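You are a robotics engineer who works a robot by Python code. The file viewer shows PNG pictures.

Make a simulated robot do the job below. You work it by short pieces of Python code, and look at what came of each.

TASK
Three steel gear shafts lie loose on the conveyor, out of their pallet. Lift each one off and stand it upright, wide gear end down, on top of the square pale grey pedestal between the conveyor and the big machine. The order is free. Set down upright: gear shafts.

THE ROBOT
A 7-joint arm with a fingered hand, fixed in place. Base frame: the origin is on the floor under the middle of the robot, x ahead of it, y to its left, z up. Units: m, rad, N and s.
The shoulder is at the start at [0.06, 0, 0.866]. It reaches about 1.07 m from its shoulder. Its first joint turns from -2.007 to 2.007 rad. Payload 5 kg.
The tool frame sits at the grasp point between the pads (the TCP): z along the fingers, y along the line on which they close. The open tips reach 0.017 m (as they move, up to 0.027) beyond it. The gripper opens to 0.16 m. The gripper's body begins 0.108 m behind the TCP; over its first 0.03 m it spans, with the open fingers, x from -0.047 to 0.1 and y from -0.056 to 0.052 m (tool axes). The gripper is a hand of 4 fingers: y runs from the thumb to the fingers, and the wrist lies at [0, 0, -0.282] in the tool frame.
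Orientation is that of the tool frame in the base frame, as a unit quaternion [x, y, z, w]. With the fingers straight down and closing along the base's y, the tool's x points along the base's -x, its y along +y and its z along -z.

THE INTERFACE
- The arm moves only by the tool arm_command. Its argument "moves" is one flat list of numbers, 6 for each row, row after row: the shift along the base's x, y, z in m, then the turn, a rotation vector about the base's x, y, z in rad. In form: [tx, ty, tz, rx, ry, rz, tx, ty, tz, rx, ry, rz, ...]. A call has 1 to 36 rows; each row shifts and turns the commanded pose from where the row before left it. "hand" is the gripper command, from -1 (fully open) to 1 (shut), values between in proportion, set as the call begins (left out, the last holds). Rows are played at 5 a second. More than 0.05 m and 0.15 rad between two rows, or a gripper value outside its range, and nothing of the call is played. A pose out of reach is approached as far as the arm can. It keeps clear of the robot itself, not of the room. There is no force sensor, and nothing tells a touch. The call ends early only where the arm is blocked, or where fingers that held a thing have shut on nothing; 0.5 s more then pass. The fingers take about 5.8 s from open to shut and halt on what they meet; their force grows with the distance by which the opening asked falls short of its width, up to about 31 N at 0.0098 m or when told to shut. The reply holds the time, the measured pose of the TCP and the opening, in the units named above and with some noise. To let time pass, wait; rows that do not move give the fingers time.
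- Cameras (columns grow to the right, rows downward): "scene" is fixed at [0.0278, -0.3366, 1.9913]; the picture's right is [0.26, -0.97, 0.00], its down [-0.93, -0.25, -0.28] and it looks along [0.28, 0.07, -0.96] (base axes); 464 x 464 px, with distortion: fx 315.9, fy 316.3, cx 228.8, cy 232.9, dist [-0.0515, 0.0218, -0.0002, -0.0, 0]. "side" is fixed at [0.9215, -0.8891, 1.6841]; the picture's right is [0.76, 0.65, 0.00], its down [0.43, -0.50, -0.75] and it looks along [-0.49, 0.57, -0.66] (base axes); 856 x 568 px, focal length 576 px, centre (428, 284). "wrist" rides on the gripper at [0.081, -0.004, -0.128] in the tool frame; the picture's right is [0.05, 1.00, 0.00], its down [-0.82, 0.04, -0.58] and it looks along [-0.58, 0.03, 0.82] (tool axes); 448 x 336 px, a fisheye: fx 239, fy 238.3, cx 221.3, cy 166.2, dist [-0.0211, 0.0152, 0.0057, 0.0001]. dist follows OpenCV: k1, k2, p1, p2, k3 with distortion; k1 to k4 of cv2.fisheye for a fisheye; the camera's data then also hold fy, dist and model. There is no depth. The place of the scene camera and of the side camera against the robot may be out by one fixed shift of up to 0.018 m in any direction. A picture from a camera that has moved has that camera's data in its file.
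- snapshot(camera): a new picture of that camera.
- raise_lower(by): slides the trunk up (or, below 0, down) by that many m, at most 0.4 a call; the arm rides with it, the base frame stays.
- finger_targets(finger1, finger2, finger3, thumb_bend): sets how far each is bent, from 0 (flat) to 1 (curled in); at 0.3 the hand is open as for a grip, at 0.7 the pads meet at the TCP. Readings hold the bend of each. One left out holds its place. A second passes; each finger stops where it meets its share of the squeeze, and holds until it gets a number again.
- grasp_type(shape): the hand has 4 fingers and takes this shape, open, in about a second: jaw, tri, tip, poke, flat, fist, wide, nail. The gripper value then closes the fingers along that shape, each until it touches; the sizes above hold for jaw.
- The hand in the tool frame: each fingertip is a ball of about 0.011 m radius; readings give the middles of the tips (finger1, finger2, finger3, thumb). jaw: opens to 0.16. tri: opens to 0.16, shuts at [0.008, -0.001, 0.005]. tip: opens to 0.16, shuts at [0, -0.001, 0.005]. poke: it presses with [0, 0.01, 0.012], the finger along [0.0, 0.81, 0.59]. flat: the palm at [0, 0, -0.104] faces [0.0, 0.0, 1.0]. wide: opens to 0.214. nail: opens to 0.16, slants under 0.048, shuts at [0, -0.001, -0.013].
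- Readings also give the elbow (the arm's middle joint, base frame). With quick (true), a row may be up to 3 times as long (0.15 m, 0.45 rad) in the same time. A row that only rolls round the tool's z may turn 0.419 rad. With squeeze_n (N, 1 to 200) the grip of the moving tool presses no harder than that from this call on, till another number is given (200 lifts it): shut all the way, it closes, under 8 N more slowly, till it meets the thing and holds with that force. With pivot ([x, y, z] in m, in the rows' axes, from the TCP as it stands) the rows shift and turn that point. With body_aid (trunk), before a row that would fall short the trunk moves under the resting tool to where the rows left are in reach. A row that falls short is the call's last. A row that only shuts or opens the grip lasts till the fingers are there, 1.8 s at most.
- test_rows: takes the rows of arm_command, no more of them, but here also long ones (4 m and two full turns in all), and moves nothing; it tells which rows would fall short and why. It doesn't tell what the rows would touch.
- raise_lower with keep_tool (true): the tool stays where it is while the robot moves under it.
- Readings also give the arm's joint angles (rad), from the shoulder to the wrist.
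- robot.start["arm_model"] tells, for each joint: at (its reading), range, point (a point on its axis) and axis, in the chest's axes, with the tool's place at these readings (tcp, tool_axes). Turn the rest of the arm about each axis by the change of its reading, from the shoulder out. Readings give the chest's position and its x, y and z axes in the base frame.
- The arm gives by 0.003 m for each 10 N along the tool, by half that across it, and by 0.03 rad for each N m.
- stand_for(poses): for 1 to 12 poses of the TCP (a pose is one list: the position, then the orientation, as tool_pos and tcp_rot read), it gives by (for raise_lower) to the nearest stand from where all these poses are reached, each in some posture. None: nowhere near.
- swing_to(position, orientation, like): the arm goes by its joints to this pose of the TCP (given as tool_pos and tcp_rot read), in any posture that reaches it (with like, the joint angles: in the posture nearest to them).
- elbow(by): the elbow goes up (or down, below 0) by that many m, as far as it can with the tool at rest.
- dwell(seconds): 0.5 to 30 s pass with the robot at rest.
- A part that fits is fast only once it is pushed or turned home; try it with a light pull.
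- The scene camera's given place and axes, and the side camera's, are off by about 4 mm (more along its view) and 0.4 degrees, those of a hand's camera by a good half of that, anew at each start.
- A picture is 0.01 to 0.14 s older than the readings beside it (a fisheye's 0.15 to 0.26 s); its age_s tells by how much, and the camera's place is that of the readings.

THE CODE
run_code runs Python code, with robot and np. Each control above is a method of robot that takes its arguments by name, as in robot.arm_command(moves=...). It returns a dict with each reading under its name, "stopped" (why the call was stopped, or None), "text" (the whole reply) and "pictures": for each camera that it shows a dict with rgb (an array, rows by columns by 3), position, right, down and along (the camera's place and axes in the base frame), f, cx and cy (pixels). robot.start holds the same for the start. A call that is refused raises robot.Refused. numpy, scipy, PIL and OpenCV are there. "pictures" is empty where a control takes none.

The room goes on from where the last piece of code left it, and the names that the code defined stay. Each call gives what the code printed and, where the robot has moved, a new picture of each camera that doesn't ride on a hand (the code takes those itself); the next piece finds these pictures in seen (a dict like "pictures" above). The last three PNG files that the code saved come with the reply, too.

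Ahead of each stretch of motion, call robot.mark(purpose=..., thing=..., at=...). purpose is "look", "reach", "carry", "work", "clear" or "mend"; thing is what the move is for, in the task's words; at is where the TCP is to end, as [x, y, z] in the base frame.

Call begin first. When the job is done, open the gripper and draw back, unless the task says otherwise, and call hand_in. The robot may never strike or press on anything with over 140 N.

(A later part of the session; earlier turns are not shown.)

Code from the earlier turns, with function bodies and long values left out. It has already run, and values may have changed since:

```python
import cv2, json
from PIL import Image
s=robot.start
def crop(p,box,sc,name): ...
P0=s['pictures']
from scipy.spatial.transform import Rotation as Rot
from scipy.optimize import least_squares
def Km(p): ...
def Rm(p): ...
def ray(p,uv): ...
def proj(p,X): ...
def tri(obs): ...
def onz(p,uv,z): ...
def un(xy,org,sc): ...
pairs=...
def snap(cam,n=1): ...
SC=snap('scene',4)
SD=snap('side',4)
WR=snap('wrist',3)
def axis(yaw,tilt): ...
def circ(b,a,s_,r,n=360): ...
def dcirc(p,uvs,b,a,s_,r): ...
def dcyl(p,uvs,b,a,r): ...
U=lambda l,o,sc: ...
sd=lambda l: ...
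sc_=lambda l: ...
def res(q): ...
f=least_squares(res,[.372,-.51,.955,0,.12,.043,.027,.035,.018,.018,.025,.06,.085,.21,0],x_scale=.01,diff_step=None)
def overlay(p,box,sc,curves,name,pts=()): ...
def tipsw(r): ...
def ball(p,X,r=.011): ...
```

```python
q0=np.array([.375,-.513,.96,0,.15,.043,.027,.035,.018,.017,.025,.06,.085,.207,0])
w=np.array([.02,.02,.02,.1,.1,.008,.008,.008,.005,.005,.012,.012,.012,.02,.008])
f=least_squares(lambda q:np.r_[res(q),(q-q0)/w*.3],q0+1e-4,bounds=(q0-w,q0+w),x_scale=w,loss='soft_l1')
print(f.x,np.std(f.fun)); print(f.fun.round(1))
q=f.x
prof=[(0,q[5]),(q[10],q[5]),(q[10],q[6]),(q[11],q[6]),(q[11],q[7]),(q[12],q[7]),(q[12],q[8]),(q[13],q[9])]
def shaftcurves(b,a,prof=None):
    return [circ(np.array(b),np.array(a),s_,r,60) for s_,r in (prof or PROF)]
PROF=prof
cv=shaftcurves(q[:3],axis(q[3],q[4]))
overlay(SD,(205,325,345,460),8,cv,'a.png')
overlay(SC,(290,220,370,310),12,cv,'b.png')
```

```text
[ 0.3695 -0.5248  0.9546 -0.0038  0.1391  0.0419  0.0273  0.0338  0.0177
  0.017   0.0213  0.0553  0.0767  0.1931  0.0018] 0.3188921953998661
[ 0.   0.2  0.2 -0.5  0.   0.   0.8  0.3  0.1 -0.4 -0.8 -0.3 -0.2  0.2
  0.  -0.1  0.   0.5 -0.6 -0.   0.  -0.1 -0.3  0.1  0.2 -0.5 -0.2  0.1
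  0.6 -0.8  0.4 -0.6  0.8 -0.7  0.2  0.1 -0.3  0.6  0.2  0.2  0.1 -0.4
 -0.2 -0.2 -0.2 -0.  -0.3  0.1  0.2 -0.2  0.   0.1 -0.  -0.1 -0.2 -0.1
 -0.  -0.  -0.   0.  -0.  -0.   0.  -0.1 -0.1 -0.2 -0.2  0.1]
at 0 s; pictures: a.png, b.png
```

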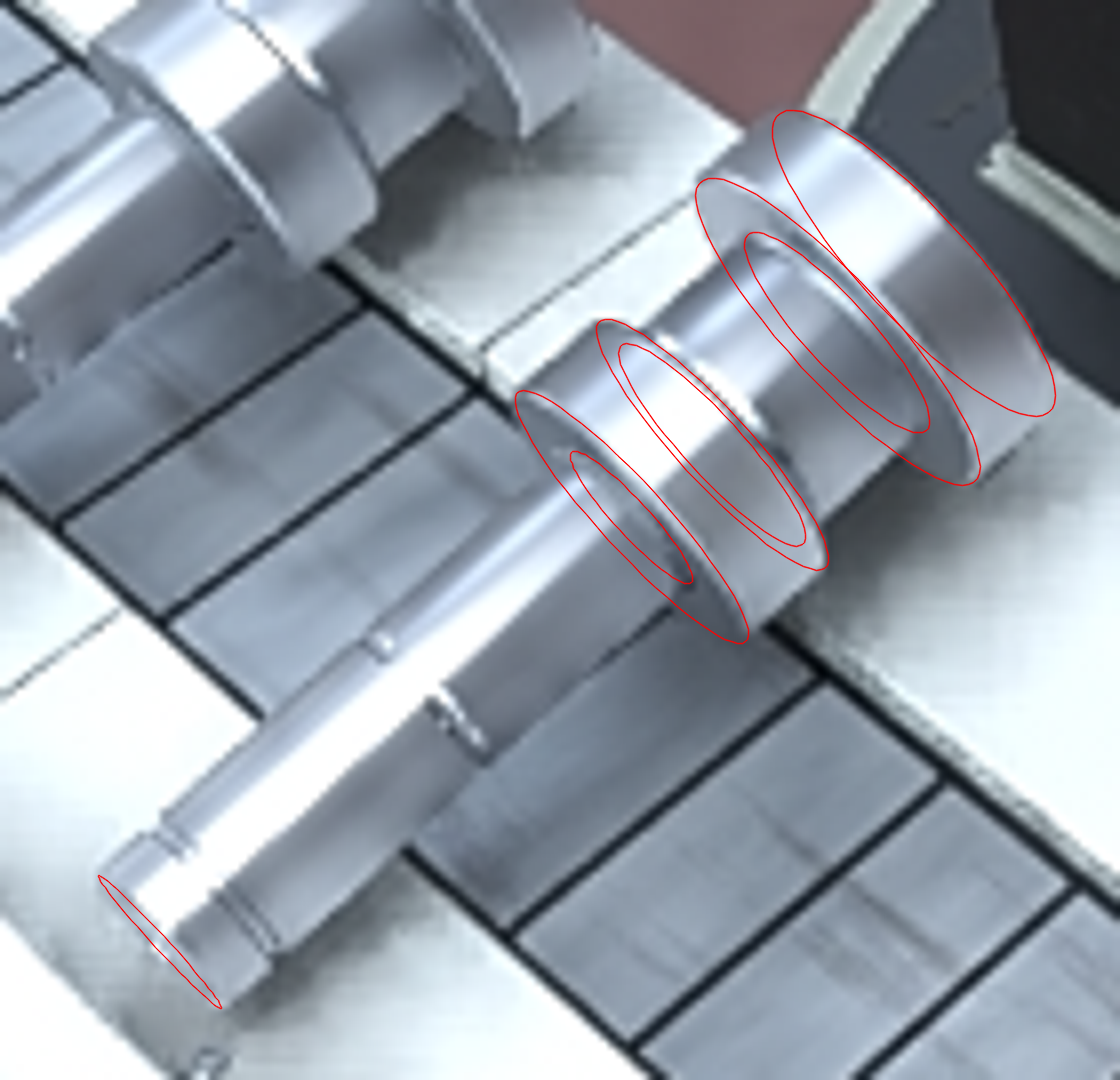

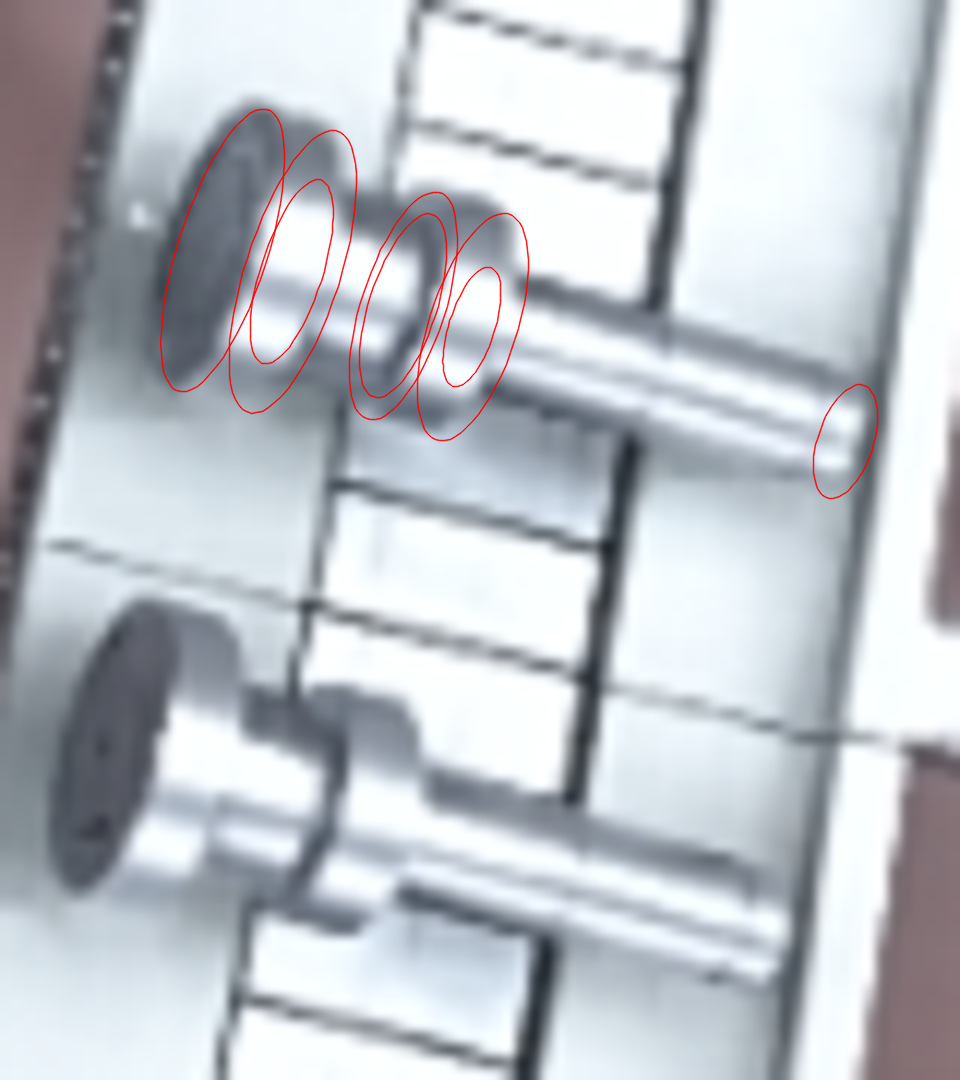

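```python
AM=s['arm_model']; AT=np.array(AM['at']); RG=np.array(AM['range']); PT=np.array(AM['point']); AX=np.array(AM['axis']); AX/=np.linalg.norm(AX,axis=1)[:,None]
def fk(qq,h):
    R=np.eye(3);t=np.zeros(3);pts=[]
    for i in range(7):
        pts.append(R@PT[i]+t)
        Ri=Rot.from_rotvec(AX[i]*(qq[i]-AT[i])).as_matrix(); t=t+R@(PT[i]-Ri@PT[i]); R=R@Ri
    o=np.array([0,0,h]); return R@np.array(AM['tcp'])+t+o, R@np.array(AM['tool_axes']).T, np.array(pts)+o
def ik(p,R,h,q0,wreg=.003):
    def r(qq):
        pp,RR,_=fk(qq,h); return np.r_[pp-p,.3*Rot.from_matrix(RR@R.T).as_rotvec(),wreg*(qq-q0)]
    f=least_squares(r,np.clip(q0,RG[:,0]+1e-3,RG[:,1]-1e-3),bounds=(RG[:,0],RG[:,1])); return f.x,np.linalg.norm(f.fun[:6])
def frame(x,z):
    x=np.array(x,float);z=np.array(z,float);z/=np.linalg.norm(z);x-=z*(x@z);x/=np.linalg.norm(x);return np.c_[x,np.cross(z,x),z]
BETA=np.radians(12)
def Rpick(yaw=0,tilt=.14):
    l=tilt+BETA; return Rot.from_rotvec([0,0,yaw]).as_matrix()@frame([0,-1,0],[0,np.sin(l),-np.cos(l)])
def Rplace(yaw): return Rot.from_rotvec([0,0,yaw]).as_matrix()@frame([0,0,1],[np.cos(BETA),0,-np.sin(BETA)])
Q=lambda R:list(Rot.from_matrix(R).as_quat())
picks=[np.array([x,-.59,.955]) for x in(.371,.222,-.072)]
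places=[np.array(p+[.865]) for p in([.925,.14],[.83,.07],[.735,.14])]
print(robot.stand_for(poses=[list(p)+Q(Rpick()) for p in picks]+[list(p+[0,0,.12])+Q(Rpick()) for p in picks]+[list(p)+Q(Rplace(0)) for p in places]))
for h in(1.07,1.17,1.25):
  for p in picks:
    for sg in(1,-1):
        qq,e=ik(p,Rpick(),h,np.array([1.2,1.,0,.8,-.7*sg,2.*sg,1.5 if sg>0 else 2.8]));print(h,p,qq.round(2),round(e,4),fk(qq,h)[2][3])
  for p in places:
    for sg in(1,-1):
        qq,e=ik(p,Rplace(0),h,np.array([0,1.,0,1.5,-1.9*sg,-1.*sg,1.5*sg]));print(h,p,qq.round(2),round(e,4),fk(qq,h)[2][3])
print('box',tri([(SD,un((650,420),(565,40),8)),(SC,un((285,195),(30,90),8))]))
crop(SD,(30,200,200,330),7,'a.png'); crop(SC,(260,350,360,440),11,'b.png')
```

```text
{'stopped': None, 'text': 'by: None', 'by': None, 'pictures': {}}
1.07 [ 0.371 -0.59   0.955] [ 1.17  1.07  0.08  0.6  -0.72  2.23  1.23] 0.0001 [ 0.2027 -0.3288  1.221 ]
1.07 [ 0.371 -0.59   0.955] [ 1.13  1.34 -0.44  0.09 -1.26 -2.86  0.18] 0.0113 [ 0.2108 -0.3544  1.1243]
1.07 [ 0.222 -0.59   0.955] [ 1.38  0.85  0.08  1.01 -0.63  1.98  1.17] 0.0 [ 0.1232 -0.3113  1.2945]
1.07 [ 0.222 -0.59   0.955] [ 0.82  1.36 -1.62  1.01 -0.53 -2.86 -0.58] 0.0003 [ 0.2891 -0.303   1.1533]
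1.07 [-0.072 -0.59   0.955] [ 1.75  0.83 -0.01  1.05 -0.7   1.96  0.74] 0.0 [ 0.0026 -0.3071  1.3017]
1.07 [-0.072 -0.59   0.955] [ 1.95  1.47  0.74  0.03  2.86 -1.67  3.  ] 0.6369 [-0.0606 -0.3696  1.0818]
1.07 [0.925 0.14  0.865] [-0.08  1.06  0.21  1.51  0.56 -0.97  1.48] 0.0002 [0.4147 0.0383 1.2248]
1.07 [0.925 0.14  0.865] [ 0.46  1.48  1.09  1.51  2.86  1.14 -3.  ] 0.0092 [ 0.4228 -0.1392  1.0862]
1.07 [0.83  0.07  0.865] [ 0.05  0.92  0.23  1.89  0.48 -1.22  1.68] 0.0001 [ 0.3906 -0.0088  1.2745]
1.07 [0.83  0.07  0.865] [ 0.43  1.08  0.69  1.89  2.86  1.27 -2.55] 0.0007 [ 0.3931 -0.1261  1.2262]
1.07 [0.735 0.14  0.865] [-0.06  0.86  0.3   2.13  0.74 -1.49  1.73] 0.0002 [0.3766 0.0296 1.2939]
1.07 [0.735 0.14  0.865] [ 0.33  1.04  0.72  2.13  2.86  1.61 -2.68] 0.0003 [ 0.3983 -0.0872  1.241 ]
1.17 [ 0.371 -0.59   0.955] [ 1.19  1.13  0.13  0.75 -0.59  1.93  1.39] 0.0 [ 0.2005 -0.339   1.2991]
1.17 [ 0.371 -0.59   0.955] [ 1.13  1.51 -1.36  0.03 -0.55 -2.64 -0.04] 0.0197 [ 0.1911 -0.3658  1.1863]
1.17 [ 0.222 -0.59   0.955] [ 1.4   0.95  0.11  1.1  -0.53  1.73  1.3 ] 0.0 [ 0.1226 -0.3319  1.3629]
1.17 [ 0.222 -0.59   0.955] [ 1.33  1.51 -0.62  0.03 -1.15 -2.86 -0.03] 0.0569 [ 0.1316 -0.3822  1.1624]
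1.17 [-0.072 -0.59   0.955] [ 1.77  0.93  0.02  1.13 -0.61  1.71  0.89] 0.0 [-0.0063 -0.327   1.37  ]
1.17 [-0.072 -0.59   0.955] [ 1.95  2.03  1.57  0.03  2.86 -0.58  3.  ] 0.6037 [-0.0331 -0.336   0.9978]
1.17 [0.925 0.14  0.865] [ 0.08  1.34  0.46  1.37  0.45 -1.1   1.35] 0.0001 [ 0.4447 -0.0125  1.2253]
1.17 [0.925 0.14  0.865] [ 0.27  1.47  0.77  1.37  2.86  1.13 -2.68] 0.0003 [ 0.4411 -0.0766  1.1802]
1.17 [0.83  0.07  0.865] [ 0.27  1.23  0.47  1.76  0.39 -1.36  1.5 ] 0.0001 [ 0.4279 -0.0819  1.2658]
1.17 [0.83  0.07  0.865] [ 0.01  1.15  0.17  1.76  2.86  1.35 -2.14] 0.0001 [0.4291 0.0032 1.2924]
1.17 [0.735 0.14  0.865] [ 0.39  1.37  0.74  1.99  0.52 -1.72  1.35] 0.0002 [ 0.4266 -0.1201  1.2194]
1.17 [0.735 0.14  0.865] [-0.03  1.13  0.31  1.99  2.86  1.66 -2.36] 0.0001 [0.4258 0.0239 1.2998]
1.25 [ 0.371 -0.59   0.955] [ 1.2   1.23  0.15  0.76 -0.54  1.78  1.46] 0.0 [ 0.2026 -0.3502  1.3411]
1.25 [ 0.371 -0.59   0.955] [ 1.13  1.61 -1.43  0.03 -0.65 -2.42 -0.22] 0.0202 [ 0.1905 -0.3657  1.2281]
1.25 [ 0.222 -0.59   0.955] [ 1.41  1.06  0.13  1.1  -0.5   1.58  1.37] 0.0001 [ 0.1228 -0.3515  1.4043]
1.25 [ 0.222 -0.59   0.955] [ 0.81  1.8  -1.87  1.1  -0.03 -2.86 -0.59] 0.0002 [ 0.2937 -0.301   1.1724]
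1.25 [-0.072 -0.59   0.955] [ 1.79  1.04  0.05  1.14 -0.57  1.56  0.98] 0.0 [-0.0149 -0.3458  1.4116]
1.25 [-0.072 -0.59   0.955] [ 1.95  2.15  1.6   0.03  2.86 -0.47  3.  ] 0.5629 [-0.0252 -0.3165  1.0407]
1.25 [0.925 0.14  0.865] [ 0.15  1.58  0.62  1.2   0.29 -1.12  1.24] 0.0001 [ 0.4454 -0.0361  1.2127]
1.25 [0.925 0.14  0.865] [ 0.11  1.56  0.55  1.2   2.86  1.12 -2.45] 0.0002 [ 0.447  -0.0237  1.221 ]
1.25 [0.83  0.07  0.865] [ 0.38  1.5   0.61  1.61  0.23 -1.38  1.35] 0.0001 [ 0.4285 -0.1241  1.244 ]
1.25 [0.83  0.07  0.865] [-0.08  1.34  0.07  1.61  2.86  1.39 -2.06] 0.0001 [0.4439 0.0339 1.3013]
1.25 [0.735 0.14  0.865] [ 0.51  1.7   0.84  1.84  0.25 -1.68  1.14] 0.0001 [ 0.4055 -0.1613  1.1735]
1.25 [0.735 0.14  0.865] [-0.16  1.31  0.18  1.84  2.86  1.69 -2.25] 0.0001 [0.4382 0.0665 1.3113]
box (array([0.5022, 0.314 , 1.1755]), [3.4712662619349515e-05, 3.4712662619247004e-05])
at 0 s; pictures: scene, side, a.png, b.png
```

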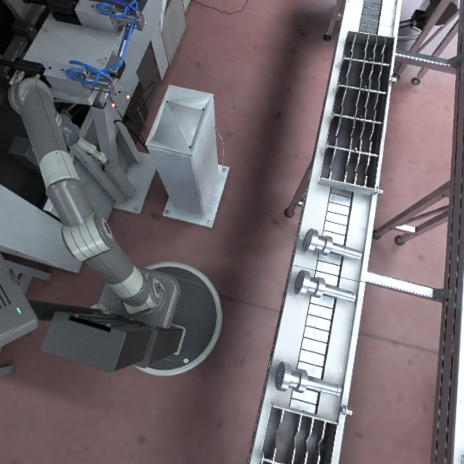

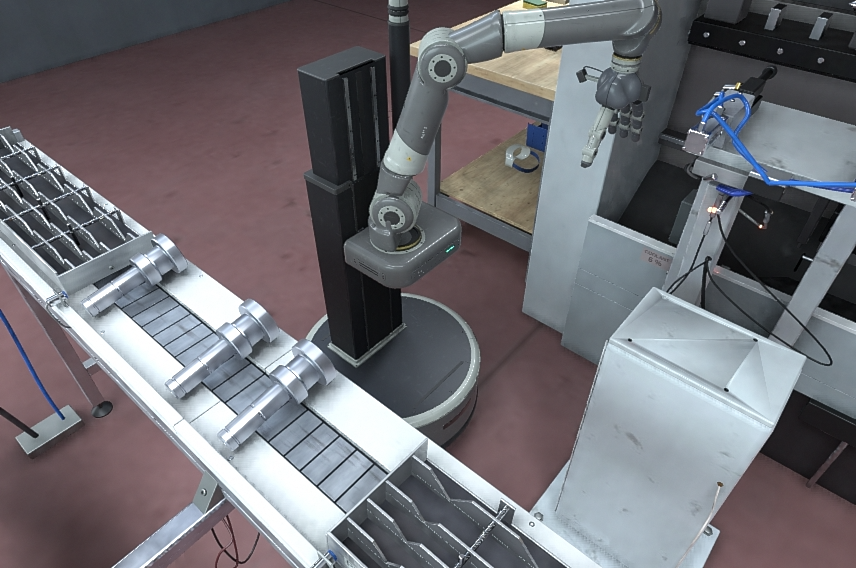

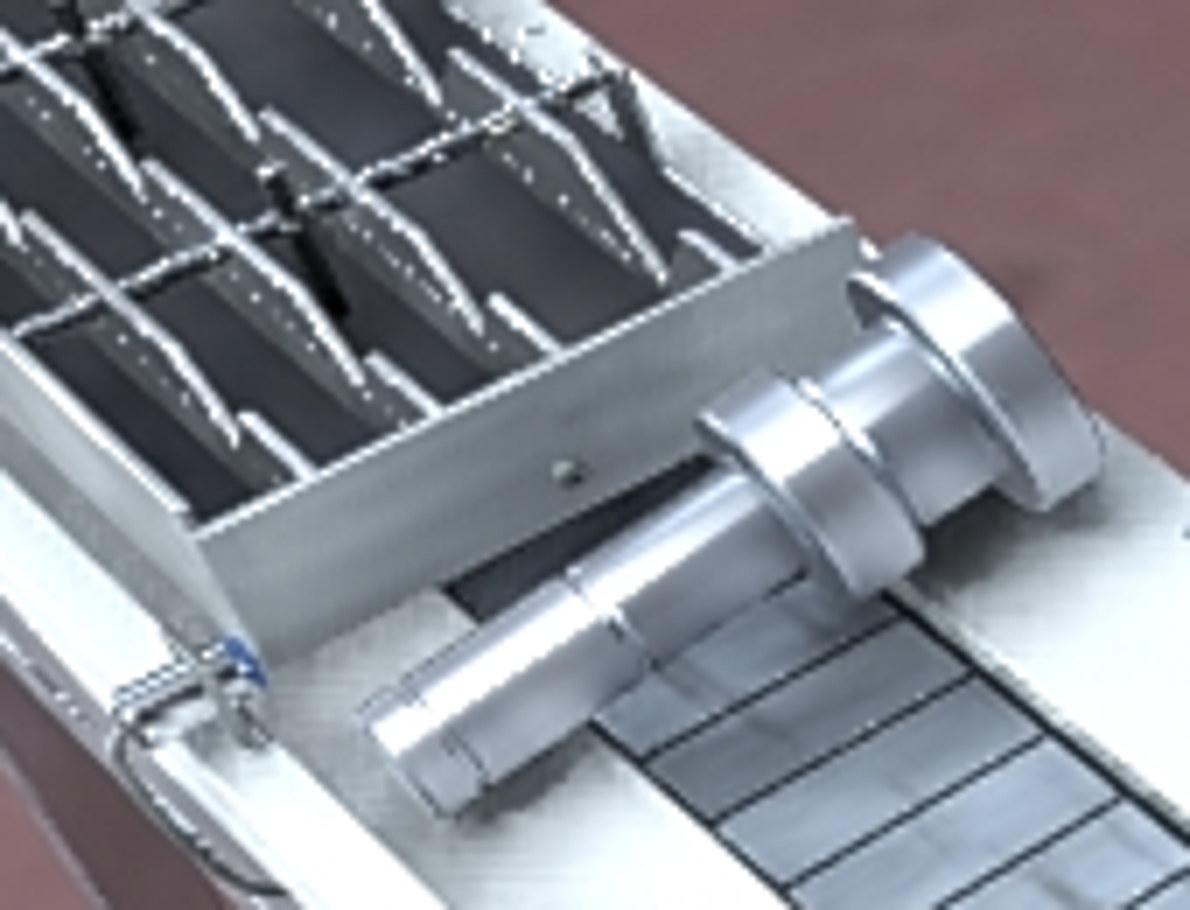

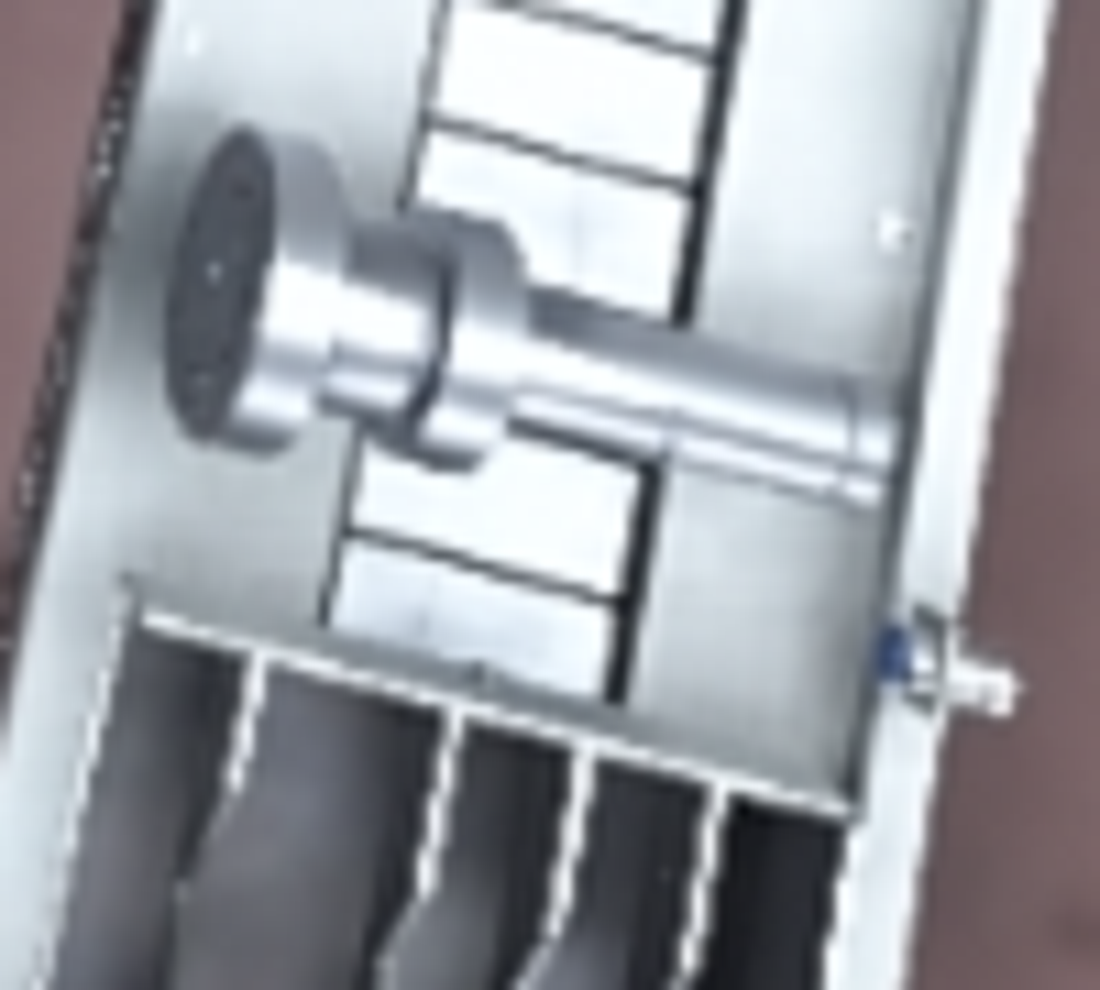

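```python
for p in picks:
    print(p,[robot.stand_for(poses=[list(p+d)+Q(Rpick())])['by'] for d in ([0,0,0],[0,0,.05],[0,-.02,.08],[0,0,.12],[0,.04,.12])])
for p in places: print(p,[robot.stand_for(poses=[list(p)+Q(Rplace(y))])['by'] for y in(0,.3,-.3)])
print(robot.stand_for(poses=[list(p)+Q(Rpick()) for p in picks]+[list(p)+Q(Rplace(0)) for p in places]))
print('pallet',tri([(SD,un((850,222),(30,200),7)),(SC,un((138,615),(260,350),11))]),tri([(SD,un((195,538),(30,200),7)),(SC,un((858,808),(260,350),11))]),tri([(SD,un((565,472),(30,200),7)),(SC,un((482,670),(260,350),11))]))
base0=[np.array([.3695,-.5248,.9546]),np.array([.2215,-.5248,.9546]),np.array([-.073,-.5248,.9546])]
cv=sum([shaftcurves(b,axis(0,.139)) for b in base0],[])
overlay(SD,(70,220,350,470),4,cv,'a.png');overlay(SC,(260,210,380,410),6,cv,'b.png')
```

```text
[ 0.371 -0.59   0.955] [None, None, None, None, 0.4]
[ 0.222 -0.59   0.955] [0.3, 0.4, 0.4, 0.4, 0.4]
[-0.072 -0.59   0.955] [0.3, 0.4, 0.4, 0.4, 0.4]
[0.925 0.14  0.865] [0.0, 0.0, 0.0]
[0.83  0.07  0.865] [0.0, 0.0, 0.0]
[0.735 0.14  0.865] [0.0, 0.0, 0.0]
{'stopped': None, 'text': 'by: None', 'by': None, 'pictures': {}}
pallet (array([-0.1597, -0.5214,  0.9596]), [0.0022585681448698152, 0.0022585681448698248]) (array([-0.1564, -0.7166,  0.9637]), [0.0013016784142570565, 0.001301678414256954]) (array([-0.1554, -0.6235,  0.9286]), [0.0031710572021205596, 0.003171057202120648])
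at 0 s; pictures: scene, side, a.png, b.png
```

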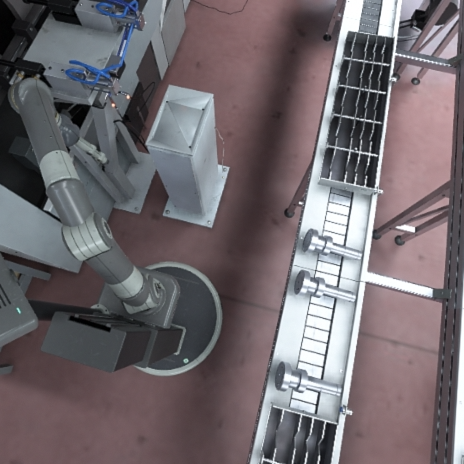

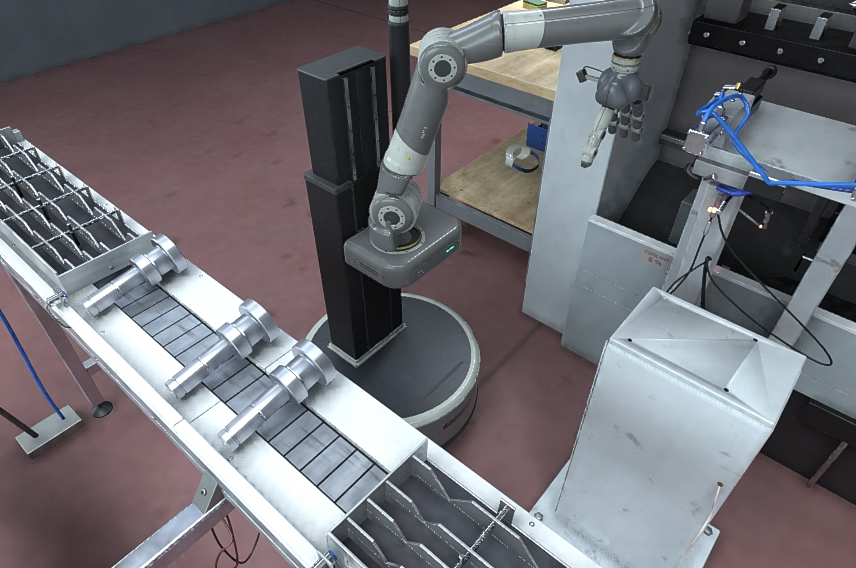

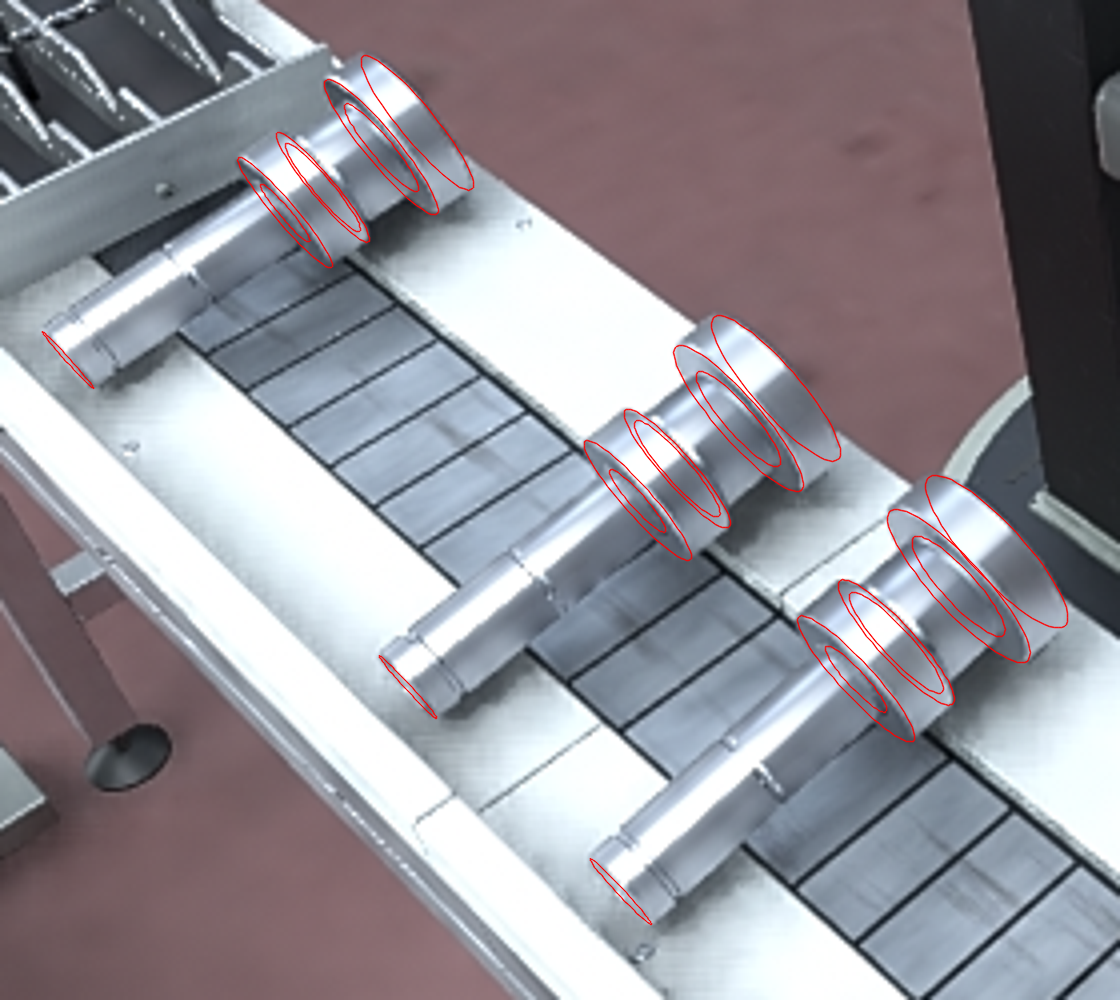

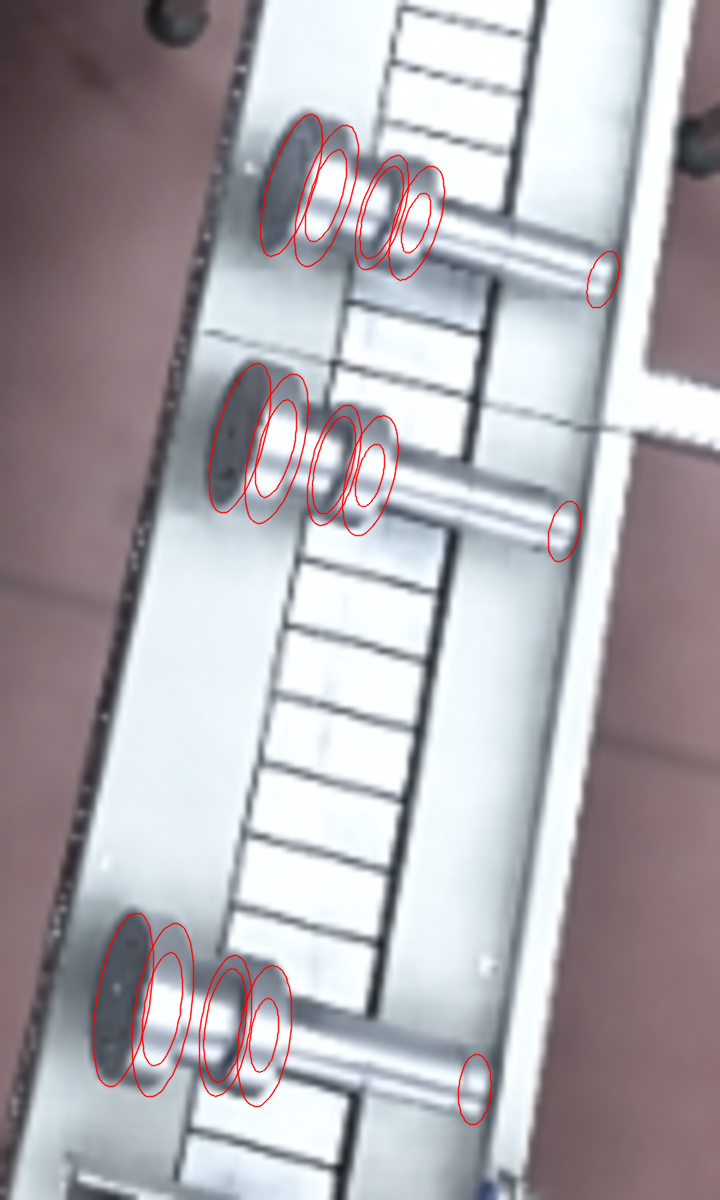

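```python
for q4 in (0.035,.2,.4,.6,.75,1.):
    qq=AT.copy();qq[3]=q4;pts=fk(qq,0)[2];print(q4,np.linalg.norm(pts[5]-pts[1]))
for bdeg in (12,9,6,3):
    BETA=np.radians(bdeg);print(bdeg,[robot.stand_for(poses=[list(picks[0]+d)+Q(Rpick())])['by'] for d in ([0,0,0],[0,0,.06],[0,0.02,.1])])
BETA=np.radians(12)
p0=np.array(s['tool_pos']);R0=Rot.from_quat(s['tcp_rot'])
Rm1=Rot.from_rotvec([0,0,-1.5*np.pi])*R0
mid=np.array([.52,-.15,1.15]);pre=picks[0]+[0,0.03,.12]
rows=list(mid-p0)+[0,0,-.75*np.pi]+list(pre-mid)+[0,0,-.75*np.pi]+list(picks[0]-pre)+list((Rot.from_matrix(Rpick())*Rm1.inv()).as_rotvec())
print(robot.test_rows(moves=[float(x) for x in rows]))
```

```text
0.035 0.7812839680134559
0.2 0.7840133702722503
0.4 0.7801731423925637
0.6 0.768538204010414
0.75 0.7547637684963091
1.0 0.7224260422427404
12 [None, None, 0.4]
9 [0.3, 0.4, 0.4]
6 [0.3, 0.4, 0.4]
3 [0.3, 0.4, 0.4]
{'stopped': None, 'text': 'would fall short: row 2, 3 (row 2: joint 6 at its end (1 is at the shoulder); short by 0.066 m and 0.349 rad; the last pose is in reach with the trunk moved by 0.15 m; with body_aid the robot looks for a place from which the rows are in reach)\nfingertips at the last pose, as now bent (base frame): [[0.282, -0.615, 0.938], [0.282, -0.587, 0.949], [0.282, -0.559, 0.959], [0.464, -0.588, 0.951]]', 'would fall short': 'row 2, 3 (row 2: joint 6 at its end (1 is at the shoulder); short by 0.066 m and 0.349 rad; the last pose is in reach with the trunk moved by 0.15 m; with body_aid the robot looks for a place from which the rows are in reach)', 'fingertips at the last pose, as now bent (base frame)': [[0.282, -0.615, 0.938], [0.282, -0.587, 0.949], [0.282, -0.559, 0.959], [0.464, -0.588, 0.951]], 'pictures': {}}
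at 0 s; pictures: scene, side
```

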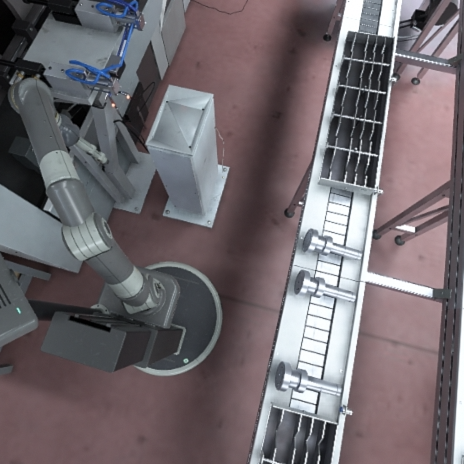

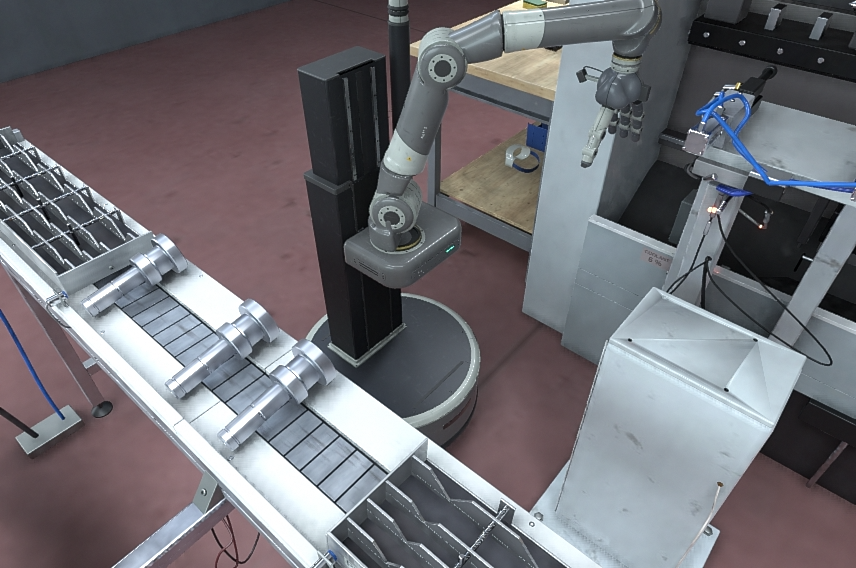

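```python
BETA=np.radians(9)
def show(r):
    print({k:r[k] for k in r if k not in('text','pictures','chest axes','shape')})
robot.mark(purpose="reach",thing="first gear shaft",at=[0.371,-0.59,0.955])
r=robot.raise_lower(by=0.3);show(r)
def ease(n,a=.2):
    t=(np.arange(n)+.5)/n; v=np.minimum(1,np.minimum(t/a,(1-t)/a)); v=np.sin(v*np.pi/2); return np.r_[0,np.cumsum(v)/v.sum()]
def torows(ps,Rs):
    out=[]
    for i in range(1,len(ps)): out.append(np.r_[ps[i]-ps[i-1],Rot.from_matrix(Rs[i]@Rs[i-1].T).as_rotvec()])
    return np.array(out)
def lim(rw): return len(rw),np.linalg.norm(rw[:,:3],axis=1).max().round(4),np.linalg.norm(rw[:,3:],axis=1).max().round(4)
FL=lambda rw:[float(x) for x in np.ravel(rw)]
def bez(P,t):
    P=np.array(P,float)
    while len(P)>1:P=P[:-1]*(1-t)+P[1:]*t
    return P[0]
RZ=lambda a:Rot.from_rotvec([0,0,a]).as_matrix()
RY=lambda a:Rot.from_rotvec([0,a,0]).as_matrix()
p0=np.array(r['tool_pos']);R0=Rot.from_quat(r['tcp_rot']).as_matrix()
pre=np.array([.371,-.59,1.055])
loc=Rot.from_matrix((RZ(-1.5*np.pi)@R0).T@Rpick()).as_rotvec()
def wayin(t): return bez([p0,[.55,0.0,1.30],[.55,-.42,1.22],pre],t), RZ(-1.5*np.pi*t)@R0@Rot.from_rotvec(loc*t).as_matrix()
ts=ease(36,.13); rw_in=torows(*zip(*[wayin(t) for t in ts])); print(lim(rw_in))
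print(robot.test_rows(moves=FL(rw_in))['text'])
short=torows(*zip(*[wayin(t) for t in np.linspace(0,1,7)]))
for yaw in(0,.3,.6,-.3):
  for pl in places:
    up=pl+[0,0,.05]
    def carry(t): return bez([pre,[.55,-.5,1.15],[pl[0],-.2,1.08],up],t), RZ((np.pi/2+yaw)*t)@Rpick()@RY((np.pi/2+.14)*t)
    rw=torows(*zip(*[carry(t) for t in np.linspace(0,1,29)]))
    print(yaw,pl,np.abs(carry(1)[1]-Rplace(yaw)).max(),lim(rw),robot.test_rows(moves=FL(np.r_[short,rw]))['text'].split('\n')[0])
```

```text
{'stopped': None, 'time': 4.2, 'tool_pos': [0.4487, 0.3094, 1.3413], 'tcp_rot': [0.0, 1.0, 0.0, 0.0], 'grip_width': 0.16, 'bend': [0.3, 0.3, 0.3, 0.3], 'fingertips': [[0.0298, 0.0905, 0.0059], [0.0004, 0.0899, 0.0063], [-0.0308, 0.0895, 0.0062], [-0.0001, -0.0916, 0.0041]], 'joint angles': [-0.559, 0.19, 0.14, 1.264, -0.735, 2.084, -1.585], 'elbow': [0.1518, 0.0645, 1.5382], 'trunk travel left (down, up)': [-0.775, 0.215], 'chest position': [-0.0008, 0.0004, 1.1642]}
(36, np.float64(0.0323), np.float64(0.1447))
every row is in reach
fingertips at the last pose, as now bent (base frame): [[0.281, -0.617, 1.042], [0.281, -0.588, 1.05], [0.281, -0.56, 1.059], [0.463, -0.589, 1.052]]
0 [0.925 0.14  0.865] 2.2204460492503136e-16 (28, np.float64(0.0402), np.float64(0.0829)) every row is in reach
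0 [0.83  0.07  0.865] 2.2204460492503136e-16 (28, np.float64(0.0338), np.float64(0.0829)) every row is in reach
0 [0.735 0.14  0.865] 2.2204460492503136e-16 (28, np.float64(0.0402), np.float64(0.0829)) every row is in reach
0.3 [0.925 0.14  0.865] 3.3306690738754696e-16 (28, np.float64(0.0402), np.float64(0.0905)) every row is in reach
0.3 [0.83  0.07  0.865] 3.3306690738754696e-16 (28, np.float64(0.0338), np.float64(0.0905)) every row is in reach
0.3 [0.735 0.14  0.865] 3.3306690738754696e-16 (28, np.float64(0.0402), np.float64(0.0905)) every row is in reach
0.6 [0.925 0.14  0.865] 2.220446049250313e-16 (28, np.float64(0.0402), np.float64(0.0987)) every row is in reach
0.6 [0.83  0.07  0.865] 2.220446049250313e-16 (28, np.float64(0.0338), np.float64(0.0987)) every row is in reach
0.6 [0.735 0.14  0.865] 2.220446049250313e-16 (28, np.float64(0.0402), np.float64(0.0987)) every row is in reach
-0.3 [0.925 0.14  0.865] 4.440892098500626e-16 (28, np.float64(0.0402), np.float64(0.0761)) every row is in reach
-0.3 [0.83  0.07  0.865] 4.440892098500626e-16 (28, np.float64(0.0338), np.float64(0.0761)) every row is in reach
-0.3 [0.735 0.14  0.865] 4.440892098500626e-16 (28, np.float64(0.0402), np.float64(0.0761)) every row is in reach
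at 4 s; pictures: scene, side
```

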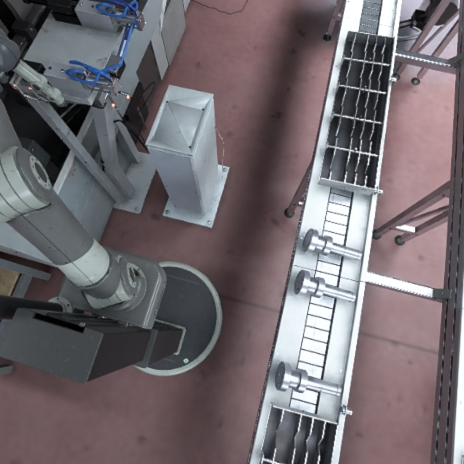

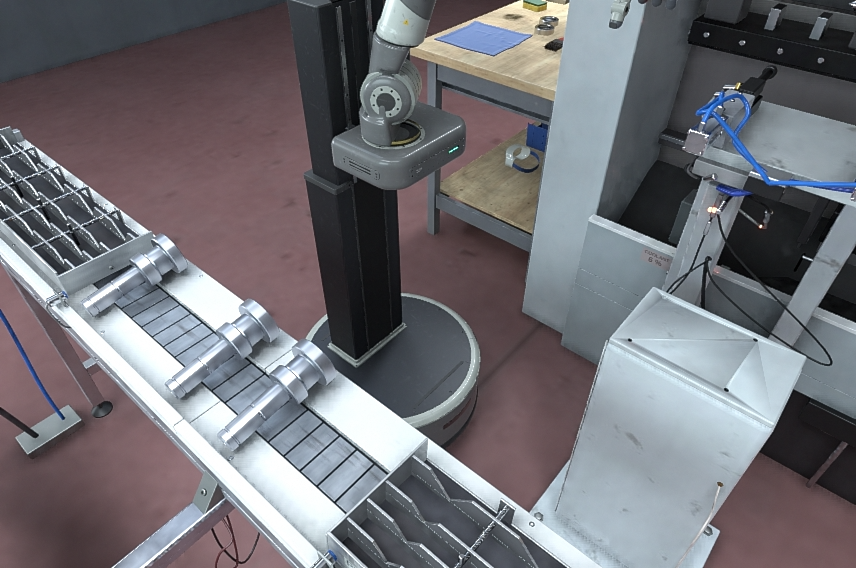

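```python
WR2=snap('wrist',3); crop(WR2,(0,0,448,336),3,'b.png')
H=lambda w:1-2*w/.16
r=robot.arm_command(moves=FL(rw_in),hand=H(.10));show(r)
CP,CR=wayin(1)
robot.snapshot(camera='wrist');W1=snap('wrist',3);S1=snap('side',2)
cv=sum([shaftcurves(b,axis(0,.139)) for b in base0],[])
overlay(W1,(0,0,448,336),3,cv+[ball(W1,X) for X in tipsw(r)],'a.png')
overlay(S1,(130,200,350,470),4,[ball(S1,X) for X in tipsw(r)],'c.png')
```

```text
{'stopped': None, 'time': 11.9, 'tool_pos': [0.3707, -0.5907, 1.0545], 'tcp_rot': [0.699, -0.699, -0.106, -0.105], 'grip_width': 0.0991, 'bend': [0.45, 0.45, 0.45, 0.45], 'fingertips': [[0.0293, 0.06, 0.0058], [0.0005, 0.0599, 0.0059], [-0.0301, 0.0602, 0.0062], [-0.0001, -0.0627, 0.0037]], 'joint angles': [0.878, 1.098, -0.803, 0.714, -0.061, 2.267, 0.958], 'elbow': [0.2692, -0.292, 1.3171], "joints allow a turn about the tool's z of": [2.618, -4.363], 'trunk travel left (down, up)': [-0.775, 0.215], 'chest position': [-0.0007, 0.0001, 1.1644]}
at 12 s; pictures: scene, side, b.png, a.png, c.png
```

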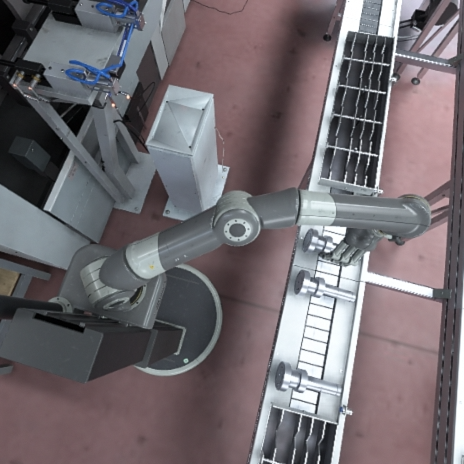

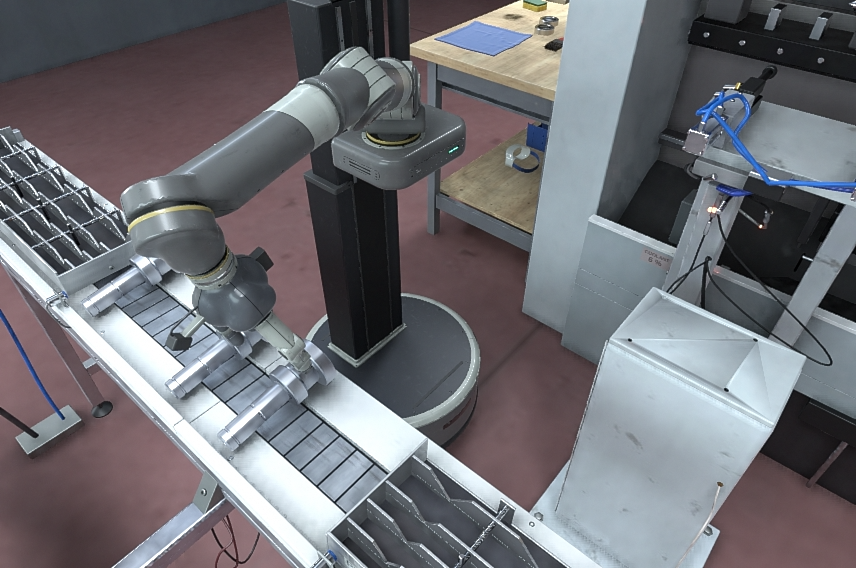

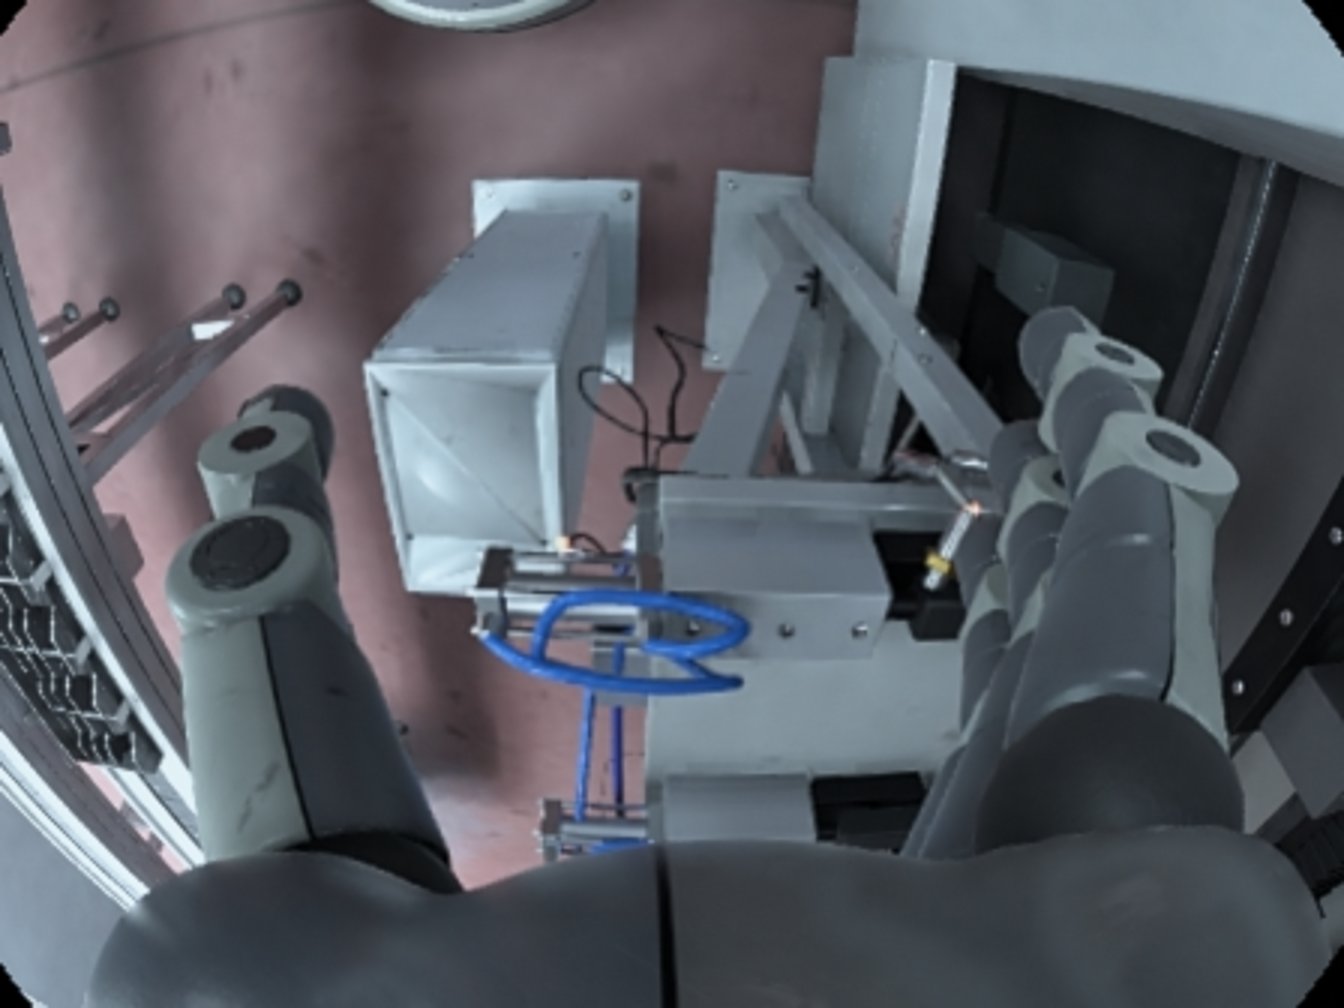

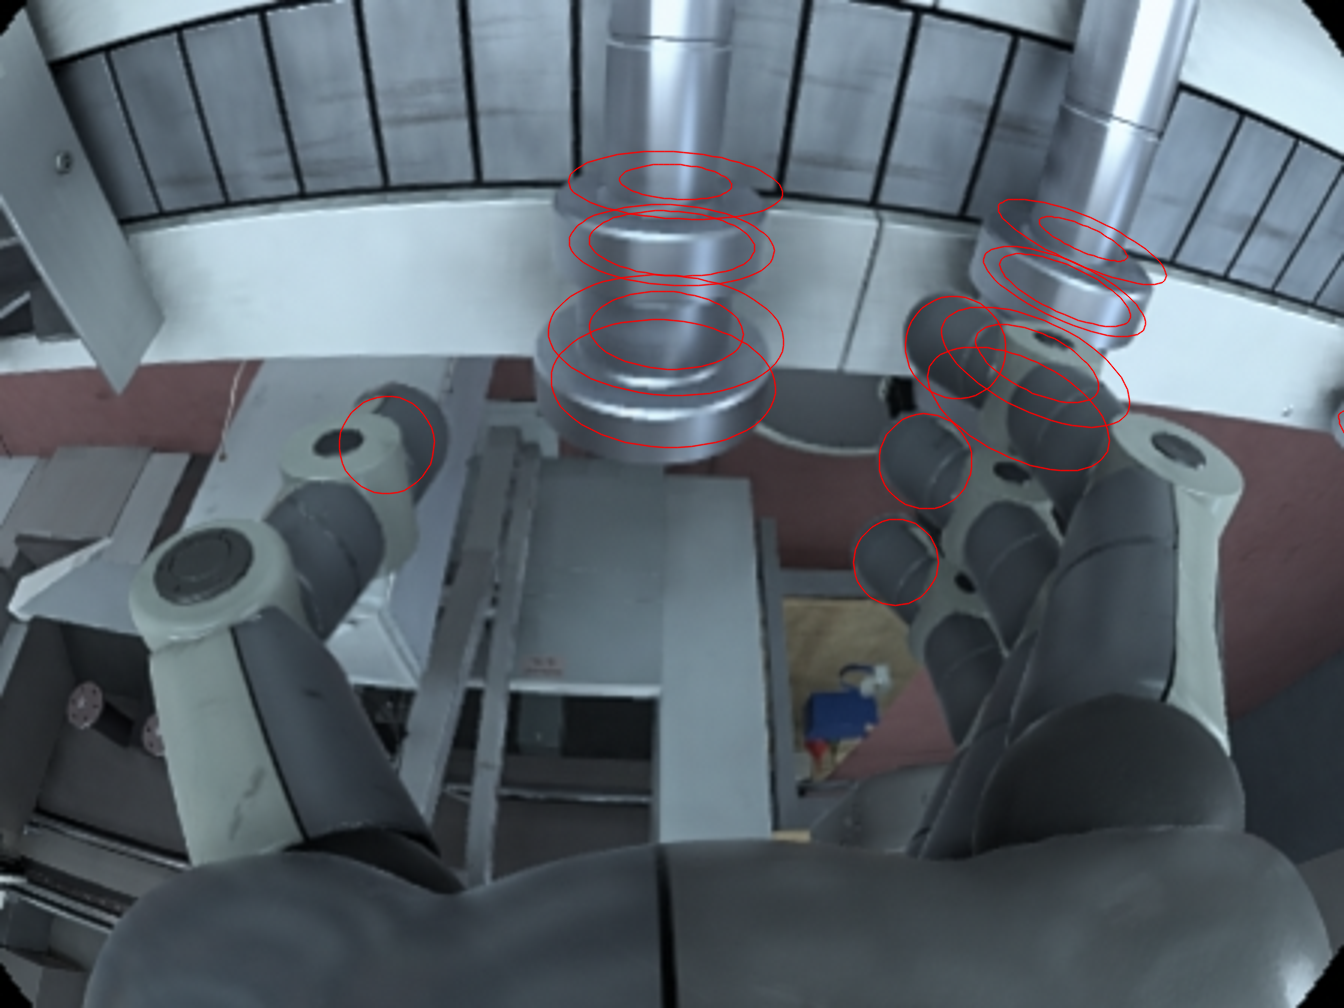

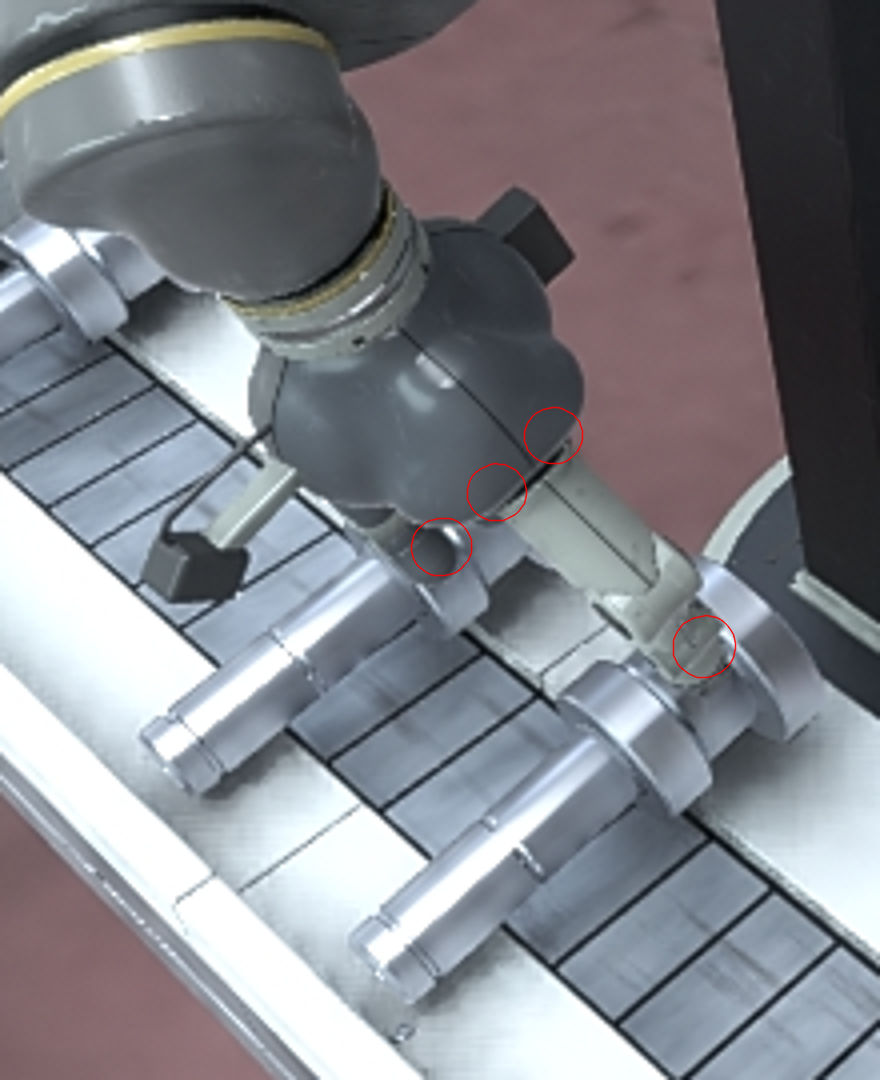

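```python
crop(W1,(160,0,310,165),7,'a.png');crop(WR2,(110,50,230,210),7,'b.png');crop(WR,(100,60,230,275),6,'c.png')
```

```text
at 12 s; pictures: a.png, b.png, c.png
```

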